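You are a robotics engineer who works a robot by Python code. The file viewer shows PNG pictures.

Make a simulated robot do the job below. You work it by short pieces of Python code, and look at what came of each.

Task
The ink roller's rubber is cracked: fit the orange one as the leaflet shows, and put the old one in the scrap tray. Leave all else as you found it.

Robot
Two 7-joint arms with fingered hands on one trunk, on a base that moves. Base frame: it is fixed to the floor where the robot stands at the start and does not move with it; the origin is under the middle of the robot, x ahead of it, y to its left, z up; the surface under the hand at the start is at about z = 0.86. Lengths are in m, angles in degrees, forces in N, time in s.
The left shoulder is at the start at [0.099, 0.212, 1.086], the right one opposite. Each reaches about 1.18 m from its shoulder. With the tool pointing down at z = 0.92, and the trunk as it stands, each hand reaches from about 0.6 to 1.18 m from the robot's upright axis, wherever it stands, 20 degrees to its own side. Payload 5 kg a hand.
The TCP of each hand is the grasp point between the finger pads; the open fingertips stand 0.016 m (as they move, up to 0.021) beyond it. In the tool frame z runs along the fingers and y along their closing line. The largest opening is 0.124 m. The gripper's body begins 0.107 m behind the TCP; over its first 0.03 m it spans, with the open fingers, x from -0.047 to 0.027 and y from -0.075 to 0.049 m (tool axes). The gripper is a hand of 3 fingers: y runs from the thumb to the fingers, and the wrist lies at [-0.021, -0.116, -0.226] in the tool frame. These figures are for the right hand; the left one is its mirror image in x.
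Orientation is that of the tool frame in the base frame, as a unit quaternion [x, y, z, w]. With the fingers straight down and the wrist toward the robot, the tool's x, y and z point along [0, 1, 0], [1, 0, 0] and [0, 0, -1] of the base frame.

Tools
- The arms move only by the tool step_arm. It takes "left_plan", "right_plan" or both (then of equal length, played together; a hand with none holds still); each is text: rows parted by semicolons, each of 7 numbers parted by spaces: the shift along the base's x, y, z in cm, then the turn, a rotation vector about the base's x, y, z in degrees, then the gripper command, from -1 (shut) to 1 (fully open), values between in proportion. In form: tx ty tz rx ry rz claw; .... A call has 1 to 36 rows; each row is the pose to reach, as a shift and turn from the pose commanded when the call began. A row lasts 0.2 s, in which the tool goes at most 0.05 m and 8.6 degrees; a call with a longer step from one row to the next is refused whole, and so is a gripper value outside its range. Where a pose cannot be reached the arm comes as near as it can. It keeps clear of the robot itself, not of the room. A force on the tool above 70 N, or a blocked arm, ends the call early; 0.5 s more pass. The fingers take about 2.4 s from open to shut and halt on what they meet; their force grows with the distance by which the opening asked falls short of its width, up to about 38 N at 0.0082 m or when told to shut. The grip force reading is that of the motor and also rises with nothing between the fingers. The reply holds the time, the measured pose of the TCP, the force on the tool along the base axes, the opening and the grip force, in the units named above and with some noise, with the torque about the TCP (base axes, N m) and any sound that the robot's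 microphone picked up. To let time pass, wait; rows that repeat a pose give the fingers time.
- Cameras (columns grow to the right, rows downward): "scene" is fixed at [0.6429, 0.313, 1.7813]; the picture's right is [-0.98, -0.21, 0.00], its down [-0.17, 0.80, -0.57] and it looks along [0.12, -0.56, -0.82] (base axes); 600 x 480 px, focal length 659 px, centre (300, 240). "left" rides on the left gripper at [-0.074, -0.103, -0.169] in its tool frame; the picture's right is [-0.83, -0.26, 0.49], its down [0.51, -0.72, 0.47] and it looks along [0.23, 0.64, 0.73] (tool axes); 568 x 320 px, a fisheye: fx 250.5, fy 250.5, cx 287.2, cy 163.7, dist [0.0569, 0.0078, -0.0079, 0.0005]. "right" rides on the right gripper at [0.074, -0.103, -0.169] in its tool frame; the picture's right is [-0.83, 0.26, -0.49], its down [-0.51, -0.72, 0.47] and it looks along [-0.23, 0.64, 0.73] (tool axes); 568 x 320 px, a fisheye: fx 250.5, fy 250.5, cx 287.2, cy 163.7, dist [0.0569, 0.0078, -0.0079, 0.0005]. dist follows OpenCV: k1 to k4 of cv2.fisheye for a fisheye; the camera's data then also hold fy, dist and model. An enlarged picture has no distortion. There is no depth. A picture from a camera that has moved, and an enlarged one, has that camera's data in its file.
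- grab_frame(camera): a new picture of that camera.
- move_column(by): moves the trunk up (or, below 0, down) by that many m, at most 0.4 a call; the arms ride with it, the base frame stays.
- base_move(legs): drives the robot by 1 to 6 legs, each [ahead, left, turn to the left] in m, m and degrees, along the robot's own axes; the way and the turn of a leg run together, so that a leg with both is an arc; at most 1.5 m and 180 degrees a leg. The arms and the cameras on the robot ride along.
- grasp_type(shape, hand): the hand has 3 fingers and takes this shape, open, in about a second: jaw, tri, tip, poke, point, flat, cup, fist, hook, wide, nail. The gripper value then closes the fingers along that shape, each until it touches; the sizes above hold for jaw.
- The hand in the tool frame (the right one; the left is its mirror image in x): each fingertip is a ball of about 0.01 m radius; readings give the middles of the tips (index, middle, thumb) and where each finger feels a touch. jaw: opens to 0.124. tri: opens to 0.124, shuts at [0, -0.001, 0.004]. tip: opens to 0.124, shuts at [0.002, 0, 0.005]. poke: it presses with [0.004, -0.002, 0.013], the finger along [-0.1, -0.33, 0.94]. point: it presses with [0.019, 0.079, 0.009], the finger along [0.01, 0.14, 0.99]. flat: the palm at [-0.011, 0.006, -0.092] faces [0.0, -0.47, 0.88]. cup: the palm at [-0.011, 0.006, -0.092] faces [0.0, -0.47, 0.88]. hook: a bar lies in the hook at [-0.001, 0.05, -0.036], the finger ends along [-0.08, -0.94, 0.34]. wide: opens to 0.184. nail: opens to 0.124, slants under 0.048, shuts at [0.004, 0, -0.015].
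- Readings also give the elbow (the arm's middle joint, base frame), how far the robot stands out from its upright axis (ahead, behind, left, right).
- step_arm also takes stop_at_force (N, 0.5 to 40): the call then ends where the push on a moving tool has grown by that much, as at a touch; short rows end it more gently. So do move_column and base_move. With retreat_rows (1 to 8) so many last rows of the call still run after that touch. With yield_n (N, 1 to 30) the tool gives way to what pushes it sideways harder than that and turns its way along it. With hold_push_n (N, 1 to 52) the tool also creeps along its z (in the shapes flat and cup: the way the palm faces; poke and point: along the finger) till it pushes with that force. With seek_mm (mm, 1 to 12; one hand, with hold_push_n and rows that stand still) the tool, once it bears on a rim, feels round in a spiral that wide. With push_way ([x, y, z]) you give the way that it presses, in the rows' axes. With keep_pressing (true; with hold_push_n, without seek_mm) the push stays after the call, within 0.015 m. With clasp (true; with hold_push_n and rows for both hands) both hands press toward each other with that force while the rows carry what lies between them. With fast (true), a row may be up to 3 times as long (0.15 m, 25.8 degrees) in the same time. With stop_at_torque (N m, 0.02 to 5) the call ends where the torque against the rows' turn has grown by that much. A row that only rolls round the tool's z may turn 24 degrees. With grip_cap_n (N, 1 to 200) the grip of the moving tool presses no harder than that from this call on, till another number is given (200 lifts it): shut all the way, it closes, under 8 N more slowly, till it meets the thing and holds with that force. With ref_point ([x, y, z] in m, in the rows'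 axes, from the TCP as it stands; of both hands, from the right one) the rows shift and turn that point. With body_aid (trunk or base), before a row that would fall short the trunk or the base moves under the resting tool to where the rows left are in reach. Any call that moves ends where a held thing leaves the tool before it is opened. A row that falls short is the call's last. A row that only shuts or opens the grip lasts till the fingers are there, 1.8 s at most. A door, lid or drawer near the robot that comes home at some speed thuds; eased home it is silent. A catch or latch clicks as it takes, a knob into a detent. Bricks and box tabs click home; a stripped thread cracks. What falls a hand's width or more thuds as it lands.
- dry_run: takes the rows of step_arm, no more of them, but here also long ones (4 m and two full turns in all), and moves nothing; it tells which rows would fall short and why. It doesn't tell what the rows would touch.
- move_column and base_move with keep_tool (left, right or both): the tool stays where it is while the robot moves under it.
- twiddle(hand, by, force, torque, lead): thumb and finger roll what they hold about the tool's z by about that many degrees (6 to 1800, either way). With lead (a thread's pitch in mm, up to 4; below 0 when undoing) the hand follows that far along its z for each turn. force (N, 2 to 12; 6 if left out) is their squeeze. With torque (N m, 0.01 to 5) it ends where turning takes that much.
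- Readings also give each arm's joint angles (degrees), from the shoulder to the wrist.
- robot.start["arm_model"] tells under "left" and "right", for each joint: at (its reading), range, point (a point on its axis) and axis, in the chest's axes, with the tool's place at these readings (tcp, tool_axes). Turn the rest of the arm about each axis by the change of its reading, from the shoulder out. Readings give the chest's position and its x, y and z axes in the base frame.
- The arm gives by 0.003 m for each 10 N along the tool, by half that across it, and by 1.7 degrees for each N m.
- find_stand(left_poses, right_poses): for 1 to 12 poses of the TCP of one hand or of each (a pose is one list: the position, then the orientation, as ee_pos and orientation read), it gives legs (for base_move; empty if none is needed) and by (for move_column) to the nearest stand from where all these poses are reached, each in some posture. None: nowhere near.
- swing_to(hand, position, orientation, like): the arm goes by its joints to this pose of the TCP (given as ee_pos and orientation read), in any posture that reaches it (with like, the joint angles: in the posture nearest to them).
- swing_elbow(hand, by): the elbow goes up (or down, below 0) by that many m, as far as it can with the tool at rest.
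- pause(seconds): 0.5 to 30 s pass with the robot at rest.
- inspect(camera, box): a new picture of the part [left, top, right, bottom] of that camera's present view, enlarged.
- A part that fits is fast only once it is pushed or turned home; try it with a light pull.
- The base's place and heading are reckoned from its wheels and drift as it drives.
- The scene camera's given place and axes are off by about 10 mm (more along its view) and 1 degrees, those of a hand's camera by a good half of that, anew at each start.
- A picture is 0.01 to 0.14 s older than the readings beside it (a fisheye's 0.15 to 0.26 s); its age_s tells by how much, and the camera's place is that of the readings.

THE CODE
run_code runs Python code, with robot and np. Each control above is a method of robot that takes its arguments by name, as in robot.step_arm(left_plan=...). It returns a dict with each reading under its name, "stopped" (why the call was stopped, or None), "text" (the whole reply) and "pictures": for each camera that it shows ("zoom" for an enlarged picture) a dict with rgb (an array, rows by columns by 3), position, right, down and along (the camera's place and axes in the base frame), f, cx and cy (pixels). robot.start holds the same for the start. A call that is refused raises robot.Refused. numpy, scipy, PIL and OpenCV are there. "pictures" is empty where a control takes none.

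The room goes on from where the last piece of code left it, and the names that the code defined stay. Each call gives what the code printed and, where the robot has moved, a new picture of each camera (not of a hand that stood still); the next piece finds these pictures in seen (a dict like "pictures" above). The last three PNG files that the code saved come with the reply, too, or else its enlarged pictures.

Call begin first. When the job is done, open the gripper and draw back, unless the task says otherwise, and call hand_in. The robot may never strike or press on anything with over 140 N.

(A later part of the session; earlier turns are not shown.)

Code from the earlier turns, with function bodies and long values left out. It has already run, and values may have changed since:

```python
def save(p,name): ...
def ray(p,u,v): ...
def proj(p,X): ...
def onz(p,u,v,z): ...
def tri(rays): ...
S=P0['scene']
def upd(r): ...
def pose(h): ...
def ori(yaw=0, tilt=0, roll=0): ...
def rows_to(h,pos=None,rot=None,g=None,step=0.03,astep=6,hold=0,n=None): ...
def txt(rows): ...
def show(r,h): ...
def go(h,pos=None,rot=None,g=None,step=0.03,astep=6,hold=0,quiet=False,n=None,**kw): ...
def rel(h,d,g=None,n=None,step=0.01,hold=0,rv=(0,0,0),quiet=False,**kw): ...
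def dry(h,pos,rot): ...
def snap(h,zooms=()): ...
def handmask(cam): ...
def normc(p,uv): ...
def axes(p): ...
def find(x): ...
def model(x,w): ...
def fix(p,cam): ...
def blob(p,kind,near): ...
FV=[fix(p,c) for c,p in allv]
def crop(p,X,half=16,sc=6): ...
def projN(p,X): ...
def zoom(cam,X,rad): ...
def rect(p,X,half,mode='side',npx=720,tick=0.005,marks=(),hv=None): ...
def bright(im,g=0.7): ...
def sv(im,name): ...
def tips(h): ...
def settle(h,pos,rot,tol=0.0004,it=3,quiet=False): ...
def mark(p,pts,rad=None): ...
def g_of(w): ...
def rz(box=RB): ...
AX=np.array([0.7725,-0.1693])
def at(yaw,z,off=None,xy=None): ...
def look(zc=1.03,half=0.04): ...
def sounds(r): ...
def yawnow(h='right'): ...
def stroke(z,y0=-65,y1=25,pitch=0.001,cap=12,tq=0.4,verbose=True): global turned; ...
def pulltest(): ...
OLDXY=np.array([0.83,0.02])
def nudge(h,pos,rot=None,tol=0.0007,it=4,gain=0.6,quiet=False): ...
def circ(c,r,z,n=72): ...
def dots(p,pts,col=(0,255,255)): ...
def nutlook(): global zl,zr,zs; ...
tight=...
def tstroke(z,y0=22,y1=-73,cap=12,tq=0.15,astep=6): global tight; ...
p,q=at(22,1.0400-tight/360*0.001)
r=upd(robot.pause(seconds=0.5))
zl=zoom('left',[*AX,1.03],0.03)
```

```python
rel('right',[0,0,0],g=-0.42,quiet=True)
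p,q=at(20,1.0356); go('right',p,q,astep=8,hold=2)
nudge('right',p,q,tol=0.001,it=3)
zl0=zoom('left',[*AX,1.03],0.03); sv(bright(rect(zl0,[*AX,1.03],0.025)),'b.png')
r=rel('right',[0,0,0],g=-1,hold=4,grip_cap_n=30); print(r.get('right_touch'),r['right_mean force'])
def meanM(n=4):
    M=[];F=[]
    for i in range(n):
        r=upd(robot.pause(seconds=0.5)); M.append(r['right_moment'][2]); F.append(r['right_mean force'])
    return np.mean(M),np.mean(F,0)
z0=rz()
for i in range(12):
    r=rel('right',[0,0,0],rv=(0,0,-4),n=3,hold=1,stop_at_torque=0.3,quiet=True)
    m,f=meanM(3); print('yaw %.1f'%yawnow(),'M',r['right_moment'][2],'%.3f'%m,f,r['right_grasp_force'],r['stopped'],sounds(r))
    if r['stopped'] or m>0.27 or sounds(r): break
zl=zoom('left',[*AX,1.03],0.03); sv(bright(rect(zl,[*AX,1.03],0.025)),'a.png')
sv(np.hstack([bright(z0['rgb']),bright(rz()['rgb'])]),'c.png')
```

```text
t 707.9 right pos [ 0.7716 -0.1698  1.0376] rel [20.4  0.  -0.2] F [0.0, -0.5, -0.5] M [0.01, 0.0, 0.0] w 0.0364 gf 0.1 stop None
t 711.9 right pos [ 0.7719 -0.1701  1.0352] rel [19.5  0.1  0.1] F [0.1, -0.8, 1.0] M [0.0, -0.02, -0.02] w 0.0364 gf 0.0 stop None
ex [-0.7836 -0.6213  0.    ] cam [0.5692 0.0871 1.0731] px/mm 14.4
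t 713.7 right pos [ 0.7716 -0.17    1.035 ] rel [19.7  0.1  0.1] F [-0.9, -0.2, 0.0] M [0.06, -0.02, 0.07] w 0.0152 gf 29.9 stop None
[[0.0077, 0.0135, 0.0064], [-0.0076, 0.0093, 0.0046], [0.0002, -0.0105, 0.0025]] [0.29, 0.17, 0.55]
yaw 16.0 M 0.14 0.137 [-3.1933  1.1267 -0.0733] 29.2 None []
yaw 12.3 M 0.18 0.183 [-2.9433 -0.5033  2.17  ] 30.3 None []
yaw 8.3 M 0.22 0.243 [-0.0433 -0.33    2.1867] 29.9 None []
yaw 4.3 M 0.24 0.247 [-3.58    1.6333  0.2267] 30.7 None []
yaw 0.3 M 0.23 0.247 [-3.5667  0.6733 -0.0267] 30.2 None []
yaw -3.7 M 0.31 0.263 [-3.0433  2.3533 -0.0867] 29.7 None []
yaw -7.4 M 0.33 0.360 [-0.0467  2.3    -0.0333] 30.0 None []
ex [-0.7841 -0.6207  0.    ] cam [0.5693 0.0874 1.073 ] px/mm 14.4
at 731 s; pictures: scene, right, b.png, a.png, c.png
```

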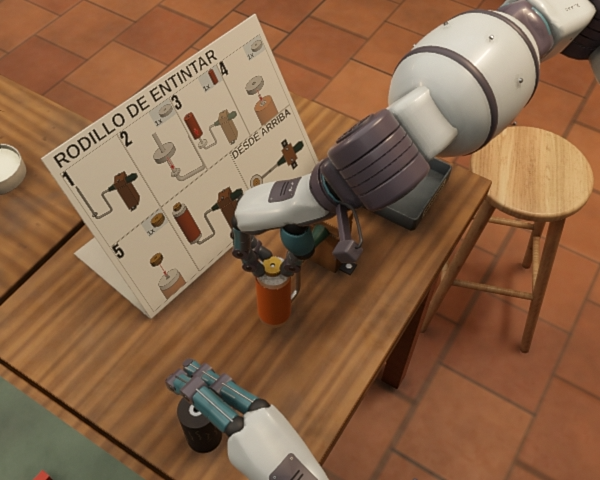

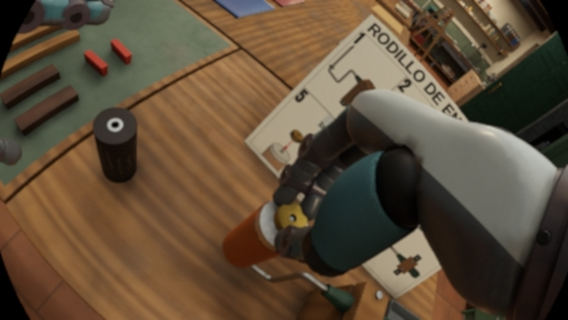

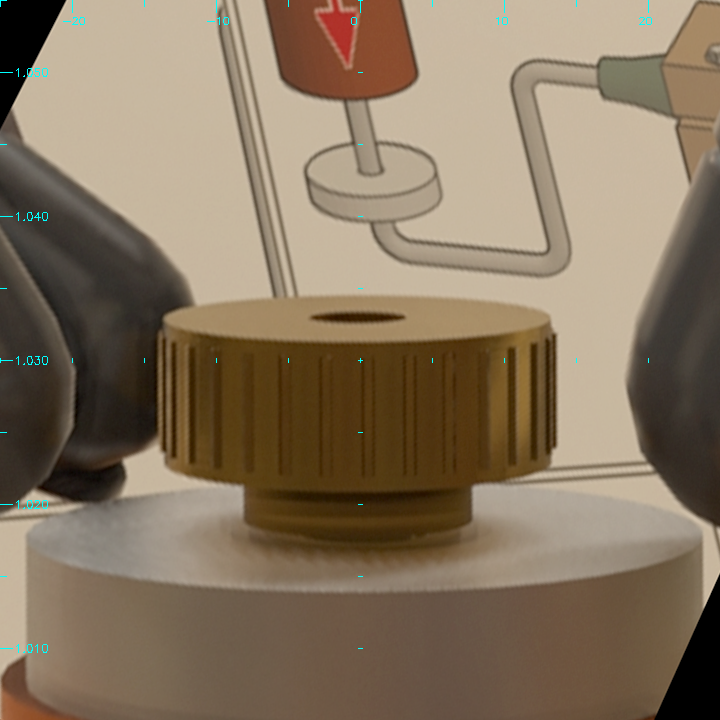

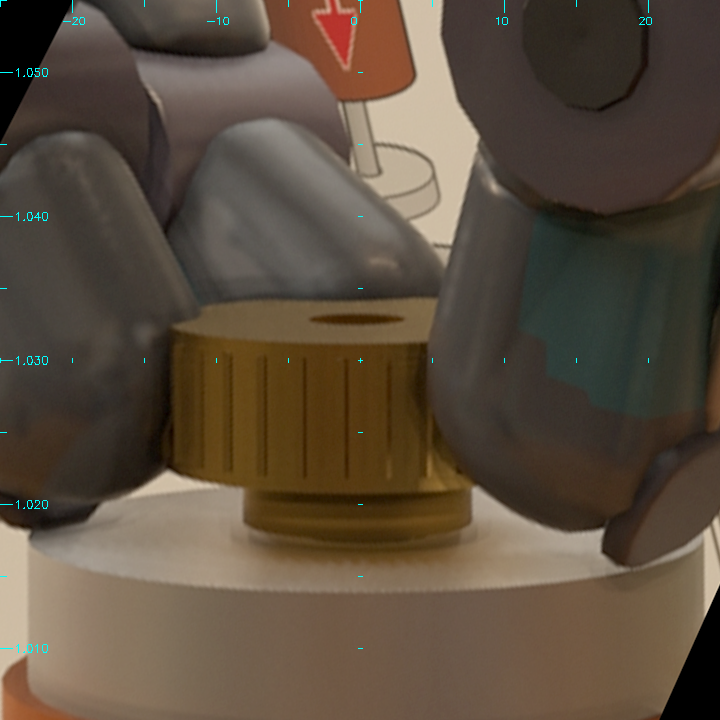

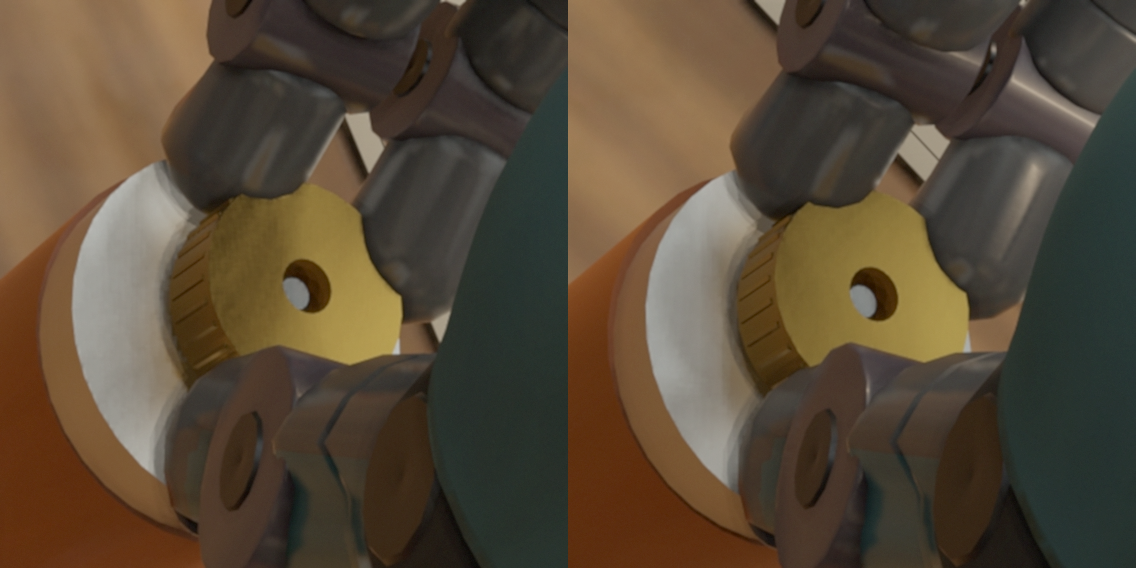

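```python
rel('right',[0,0,0],g=-0.4,hold=1)
rel('right',[0,0,0.06],step=0.008)
z=zoom('left',[*AX,0.96],0.09); sv(bright(rect(z,[*AX,0.96],0.09)),'a.png')
z=zoom('left',[*AX,1.02],0.035); sv(bright(rect(z,[*AX,1.02],0.03)),'b.png')
Sf=fix(S,'scene')
for n,(u,v) in dict(t1=(362,126),t2=(453,165),t3=(416,222),t4=(322,177)).items(): print(n,onz(Sf,u,v,0.89))
print(tri([ray(Sf,322,177),ray(FV[14],470,111)]))
print('floor centre',onz(Sf,387,183,0.863))
go('left',[0.70,0.27,1.14],ori(-15,25))
go('right',[*OLDXY,1.09],ori(0),step=0.02,g=0.2)
go('right',[*OLDXY,1.01],ori(0),step=0.02)
upd(robot.pause(seconds=0.5))
z=zoom('right',[*OLDXY,0.96],0.035); sv(bright(rect(z,[*OLDXY,0.9585],0.03,'top')),'c.png')
```

```text
t 732.9 right pos [ 0.771  -0.1689  1.0358] rel [-8.1  0.4  0.1] F [-0.5, 0.5, 0.2] M [0.02, 0.01, 0.04] w 0.0383 gf 0.0 stop None
t 734.9 right pos [ 0.7709 -0.169   1.0949] rel [-8.1  0.4  0.1] F [0.8, -0.1, 0.7] M [0.0, -0.04, -0.02] w 0.0378 gf 0.0 stop None
ex [-0.7837 -0.6211  0.    ] cam [0.5692 0.0872 1.0731] px/mm 4.0
ex [-0.7837 -0.6211  0.    ] cam [0.5692 0.0872 1.0731] px/mm 12.0
t1 [ 0.7045 -0.6032  0.89  ]
t2 [ 0.5284 -0.5416  0.89  ]
t3 [ 0.5802 -0.3973  0.89  ]
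t4 [ 0.7545 -0.4613  0.89  ]
(array([ 0.7433, -0.4694,  0.8971]), [0.01544838895506438, 0.015448388955064504])
floor centre [ 0.6395 -0.4965  0.863 ]
t 737.4 left pos [0.7003 0.27   1.1405] rel [-15.1 -25.   -0.2] F [-0.4, 0.3, -0.1] M [-0.04, 0.0, -0.01] w 0.1239 gf 0.1 stop None
t 740.0 right pos [0.8294 0.0198 1.0921] rel [-0.1 -0.  -0.2] F [-0.8, 0.4, 0.8] M [0.0, -0.02, -0.02] w 0.0718 gf 0.1 stop None
t 741.4 right pos [0.8288 0.0212 1.0073] rel [-0.1 -0.1 -0.2] F [0.3, -0.3, 0.1] M [-0.01, -0.02, 0.01] w 0.0718 gf 0.0 stop None
at 742 s; pictures: scene, right, left, a.png, b.png, c.png
```

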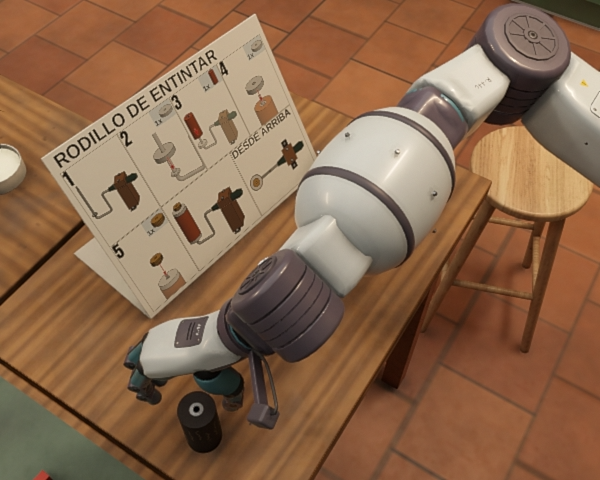

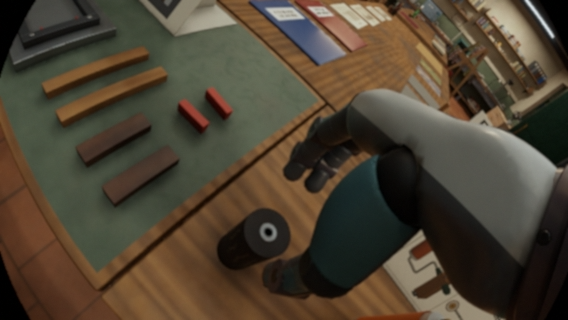

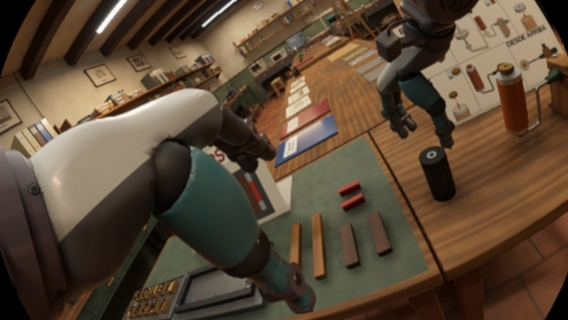

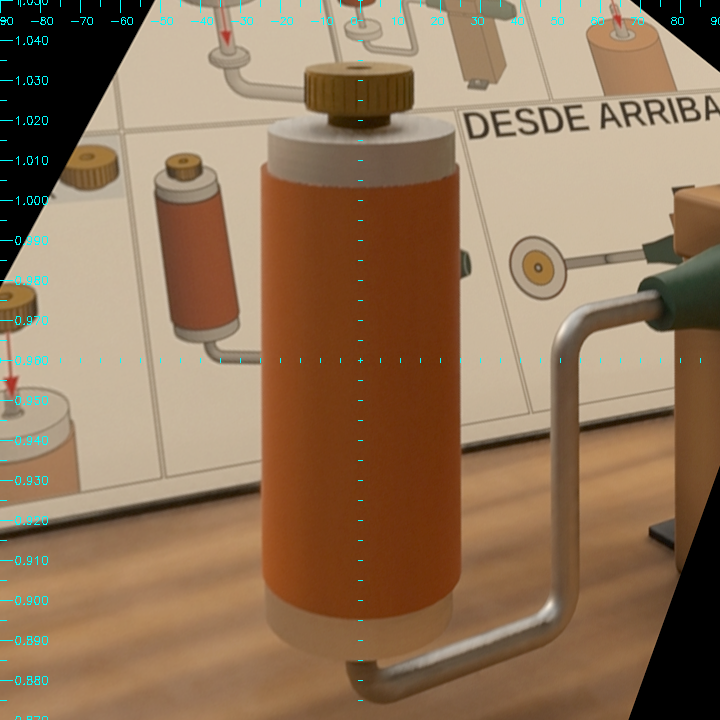

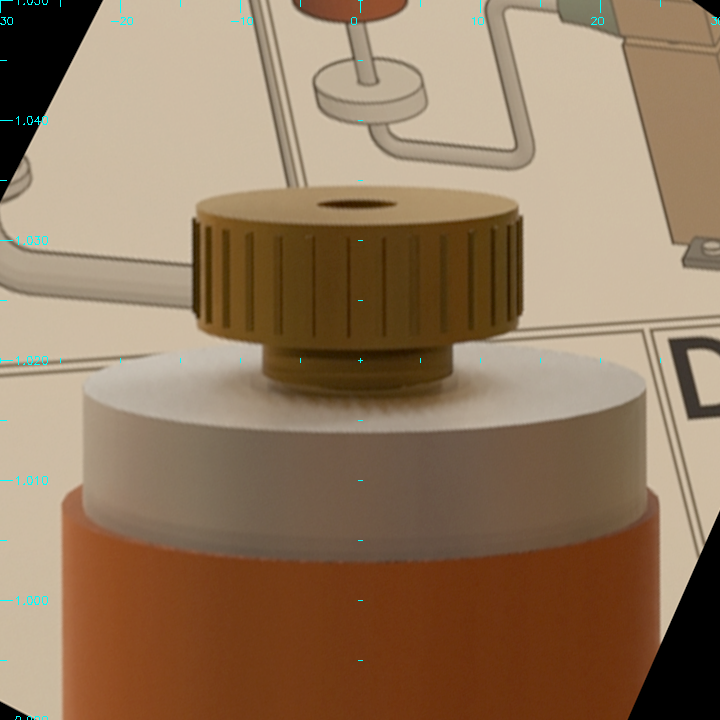

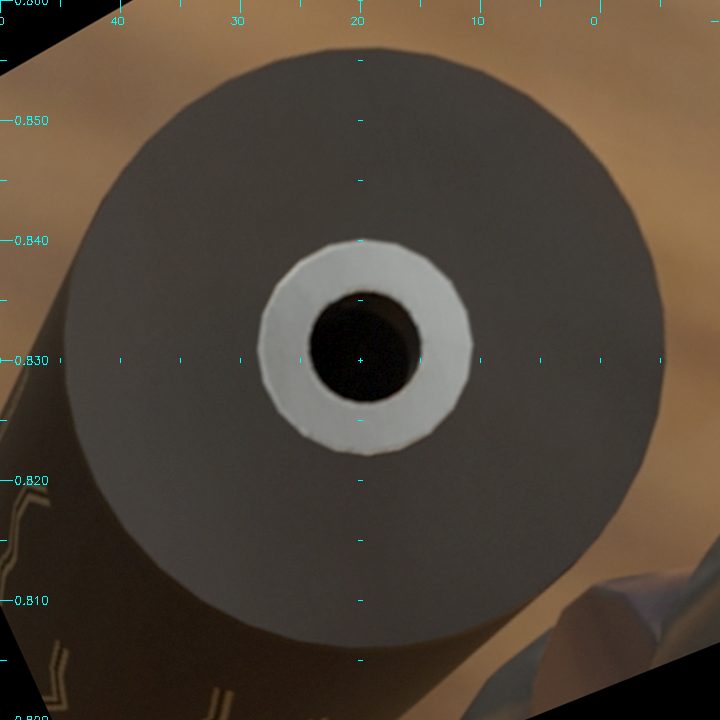

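```python
OXY=np.array([0.8305,0.020]); TR=np.array([0.638,-0.50])
r=go('right',[*OXY,0.937],ori(0),step=0.006,stop_at_force=3)
nudge('right',[*OXY,0.937],ori(0),tol=0.0015,it=2)
r=rel('right',[0,0,0],g=-0.1,hold=1)
r=rel('right',[0,0,0],g=-1,hold=3,grip_cap_n=16); print(r.get('right_touch'),r['right_mean force'])
r=rel('right',[0,0,0.03],step=0.005,hold=2); print(r.get('right_mean force'),sounds(r))
assert r['right_mean force'][2]<-1.5
go('right',[*OXY,1.15],ori(0),step=0.02)
for p,q in (([0.68,-0.15,1.15],ori(0)),([0.63,-0.38,1.14],ori(-10)),([*TR,1.12],ori(-15))):
    t=dry('right',p,q); print(t[:100]); assert t.startswith('every')
    go('right',p,q,step=0.02)
print(dry('right',[*TR,0.94],ori(-15))[:200])
```

```text
t 745.2 right pos [0.8305 0.0193 0.9369] rel [-0.1 -0.1 -0.2] F [-1.0, -0.5, 1.1] M [-0.01, -0.02, -0.02] w 0.0718 gf 0.1 stop None
t 745.7 right pos [0.8305 0.0194 0.937 ] rel [-0.1 -0.1 -0.1] F [0.1, 0.3, 0.0] M [0.0, -0.03, 0.03] w 0.0718 gf 0.0 stop None
t 747.0 right pos [0.8305 0.0193 0.937 ] rel [-0.1 -0.1 -0.1] F [-1.0, 0.6, -0.6] M [0.0, 0.01, -0.02] w 0.0556 gf 0.0 stop None
t 749.0 right pos [0.8307 0.0192 0.9371] rel [-0.1 -0.1 -0.1] F [1.7, -0.6, 0.0] M [0.01, -0.03, 0.02] w 0.0383 gf 11.2 stop None
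[[0.0098, 0.0201, 0.0052], [-0.0081, 0.0187, 0.0055], [0.0017, -0.0251, 0.0029]] [0.22, -0.23, 0.14]
t 750.7 right pos [0.8316 0.019  0.9676] rel [-0.1 -0.1 -0.2] F [-0.9, -0.3, -2.1] M [0.0, 0.0, -0.04] w 0.0381 gf 16.5 stop None
[0.12, -0.08, -2.06] []
t 753.2 right pos [0.8298 0.0206 1.1508] rel [0.  0.2 0.3] F [-0.6, 0.2, -2.1] M [0.01, -0.03, 0.01] w 0.0381 gf 15.7 stop None
every row is in reach
right fingertips at the last pose, as now bent (base frame): [[0.708, -0.138, 
t 756.1 right pos [ 0.6824 -0.1494  1.1494] rel [ 0.1 -0.3 -0. ] F [-0.1, 0.8, -2.7] M [-0.01, 0.0, -0.01] w 0.0369 gf 15.6 stop None
every row is in reach
right fingertips at the last pose, as now bent (base frame): [[0.657, -0.373, 
t 759.2 right pos [ 0.6286 -0.3814  1.1389] rel [-10.1   0.2  -0.1] F [0.0, 0.4, -2.5] M [-0.04, -0.03, -0.02] w 0.0367 gf 16.2 stop None
every row is in reach
right fingertips at the last pose, as now bent (base frame): [[0.667, -0.494, 
t 761.3 right pos [ 0.6388 -0.4971  1.1216] rel [-14.8   0.1  -0.1] F [0.5, -0.2, -2.3] M [-0.04, 0.03, 0.01] w 0.0367 gf 16.2 stop None
every row is in reach
right fingertips at the last pose, as now bent (base frame): [[0.666, -0.498, 0.935], [0.658, -0.52, 0.935], [0.605, -0.493, 0.936]]
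at 761 s; pictures: scene, right
```

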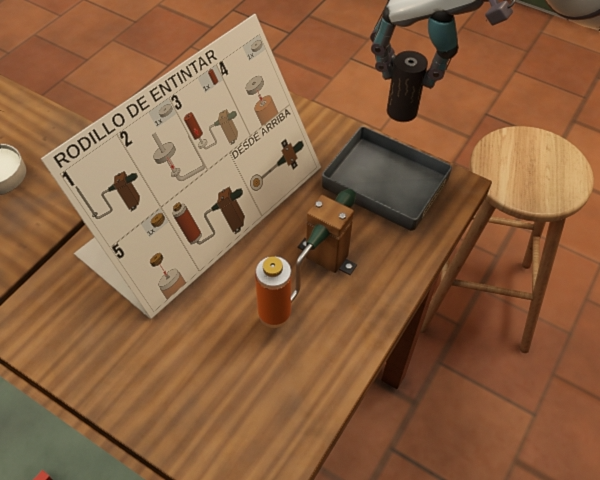

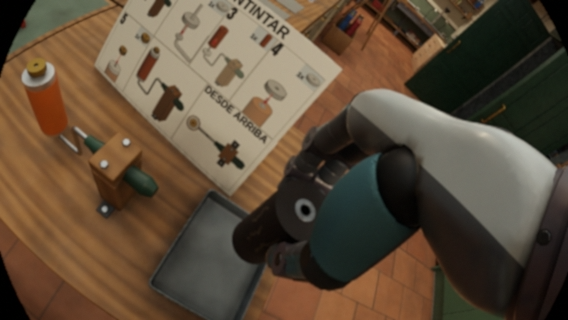

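```python
r=go('right',[*TR,0.965],ori(-15),step=0.012,stop_at_force=4)
if not r['stopped']:
    r=rel('right',[0,0,-0.03],step=0.0015,stop_at_force=3.5,hold=1); print(sounds(r))
r=upd(robot.pause(seconds=0.5)); print(r['right_mean force'])
z=zoom('scene',[*TR,0.9],0.12); sv(bright(z['rgb']),'a.png')
```

```text
t 768.1 right pos [ 0.6359 -0.502   0.9628] rel [-14.8   0.1  -0.1] F [-0.1, 0.3, -2.6] M [-0.01, -0.01, -0.01] w 0.0368 gf 16.0 stop None
t 772.0 right pos [ 0.637  -0.5022  0.9414] rel [-14.8   0.1  -0.1] F [-0.2, 0.5, -2.3] M [-0.01, -0.02, 0.02] w 0.0367 gf 15.8 stop stopped in row 17 (right hand): the force on the tool changed by as much as was asked; the commanded pose now lies on the row's line, as far along as the tool got
[]
[0.02, -0.18, -1.56]
at 773 s; pictures: scene, right, a.png
```

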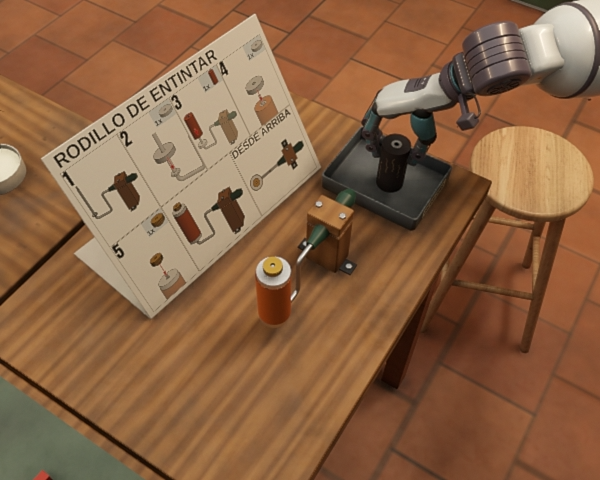

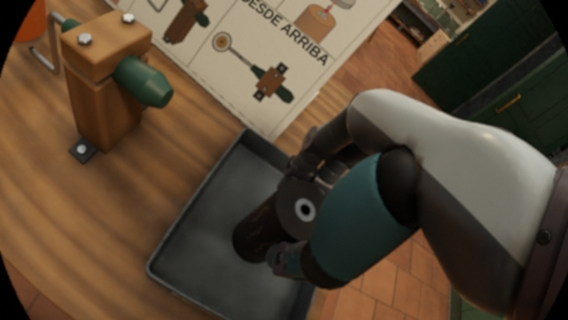

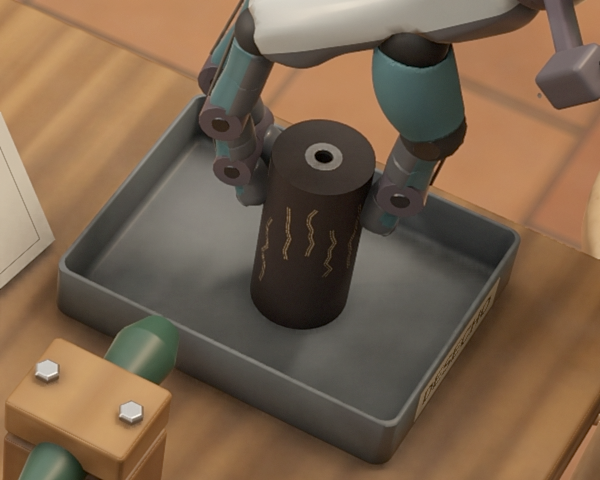

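```python
r=rel('right',[0,0,-0.0008],n=2,hold=3); print(r['right_mean force'])
r=rel('right',[0,0,0],g=-0.1,hold=1); print(sounds(r))
r=rel('right',[0,0,0],g=0.3,hold=1); print(sounds(r))
r=rel('right',[0,0,0.12],step=0.012); print(sounds(r))
go('right',[0.58,-0.40,1.18],ori(0),step=0.025,g=1.0)
r=upd(robot.pause(seconds=3)); print(sounds(r))
now=robot.grab_frame(camera='scene')['pictures']['scene']
sv(np.hstack([np.asarray(S['rgb']),np.asarray(now['rgb'])]).astype(np.uint8),'a.png')
save(robot.inspect(camera='scene',box=[225,110,465,340])['pictures']['zoom'],'b.png')
save(robot.inspect(camera='scene',box=[225,180,385,340])['pictures']['zoom'],'c.png')
```

```text
t 773.6 right pos [ 0.6371 -0.5017  0.9414] rel [-14.8   0.1  -0.1] F [-0.5, -0.6, -0.8] M [0.0, 0.01, 0.01] w 0.0367 gf 15.8 stop None
[0.38, -0.52, -0.36]
t 775.2 right pos [ 0.6367 -0.5014  0.9419] rel [-14.8   0.1  -0.1] F [1.0, -0.4, 0.1] M [0.01, 0.0, 0.0] w 0.0562 gf 0.0 stop None
[]
t 776.4 right pos [ 0.6367 -0.5015  0.9419] rel [-14.8   0.1  -0.1] F [-0.1, 0.3, -0.2] M [0.0, -0.01, -0.01] w 0.0794 gf 0.1 stop None
[]
t 778.8 right pos [ 0.6365 -0.504   1.0602] rel [-14.9   0.1  -0.1] F [-0.4, -0.8, -0.5] M [-0.01, 0.02, 0.0] w 0.0795 gf 0.1 stop None
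[]
t 780.7 right pos [ 0.5807 -0.3979  1.1811] rel [-0.5 -0.5  0. ] F [-0.2, 0.6, 1.1] M [0.02, -0.02, -0.03] w 0.1192 gf 0.1 stop None
[]
at 784 s; pictures: scene, right, a.png, b.png, c.png
```

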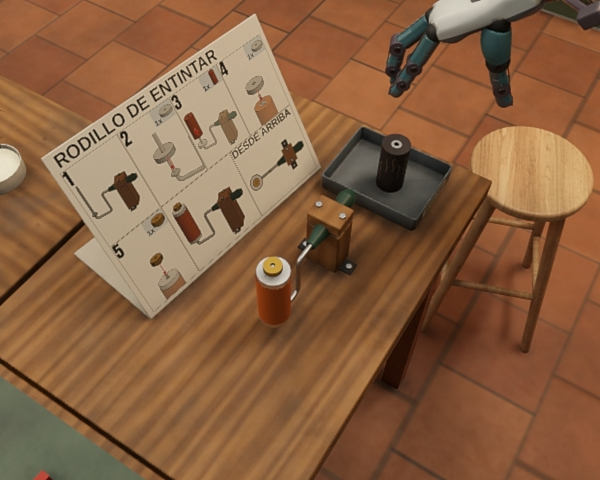

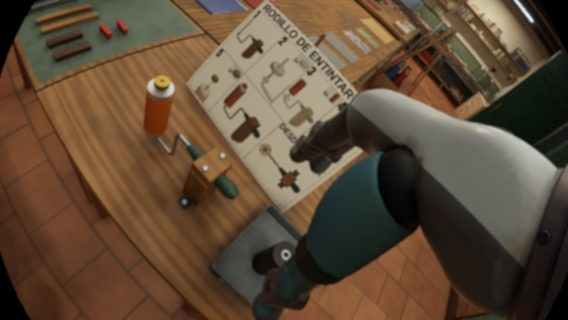

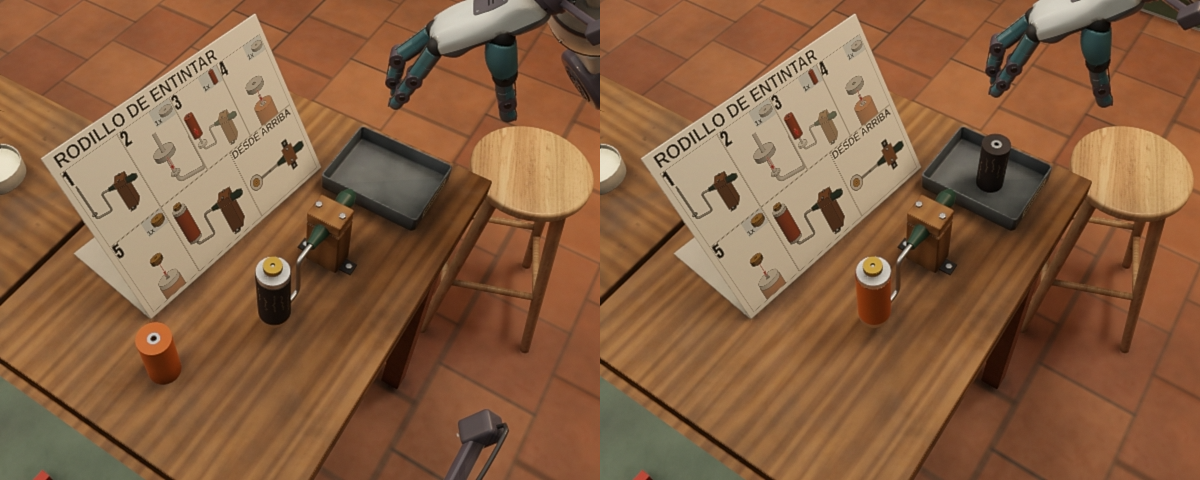

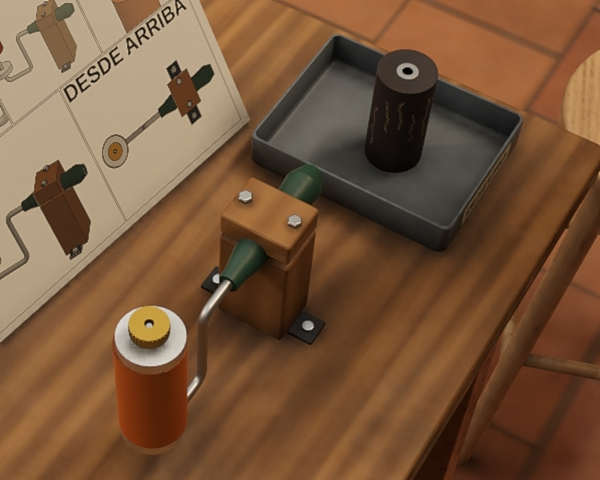

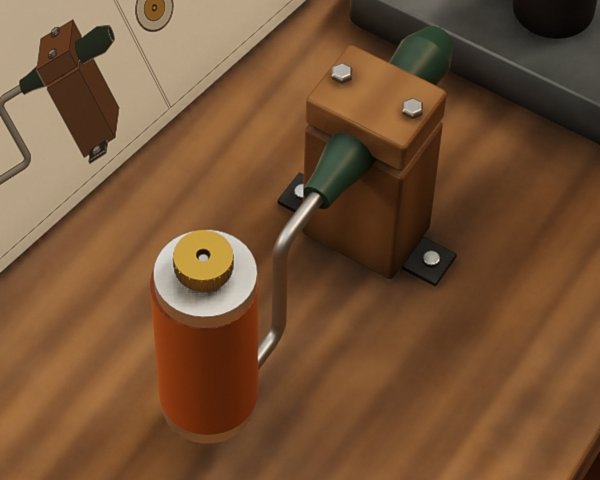

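Request:
hand_in()

```text
Handed in.
```

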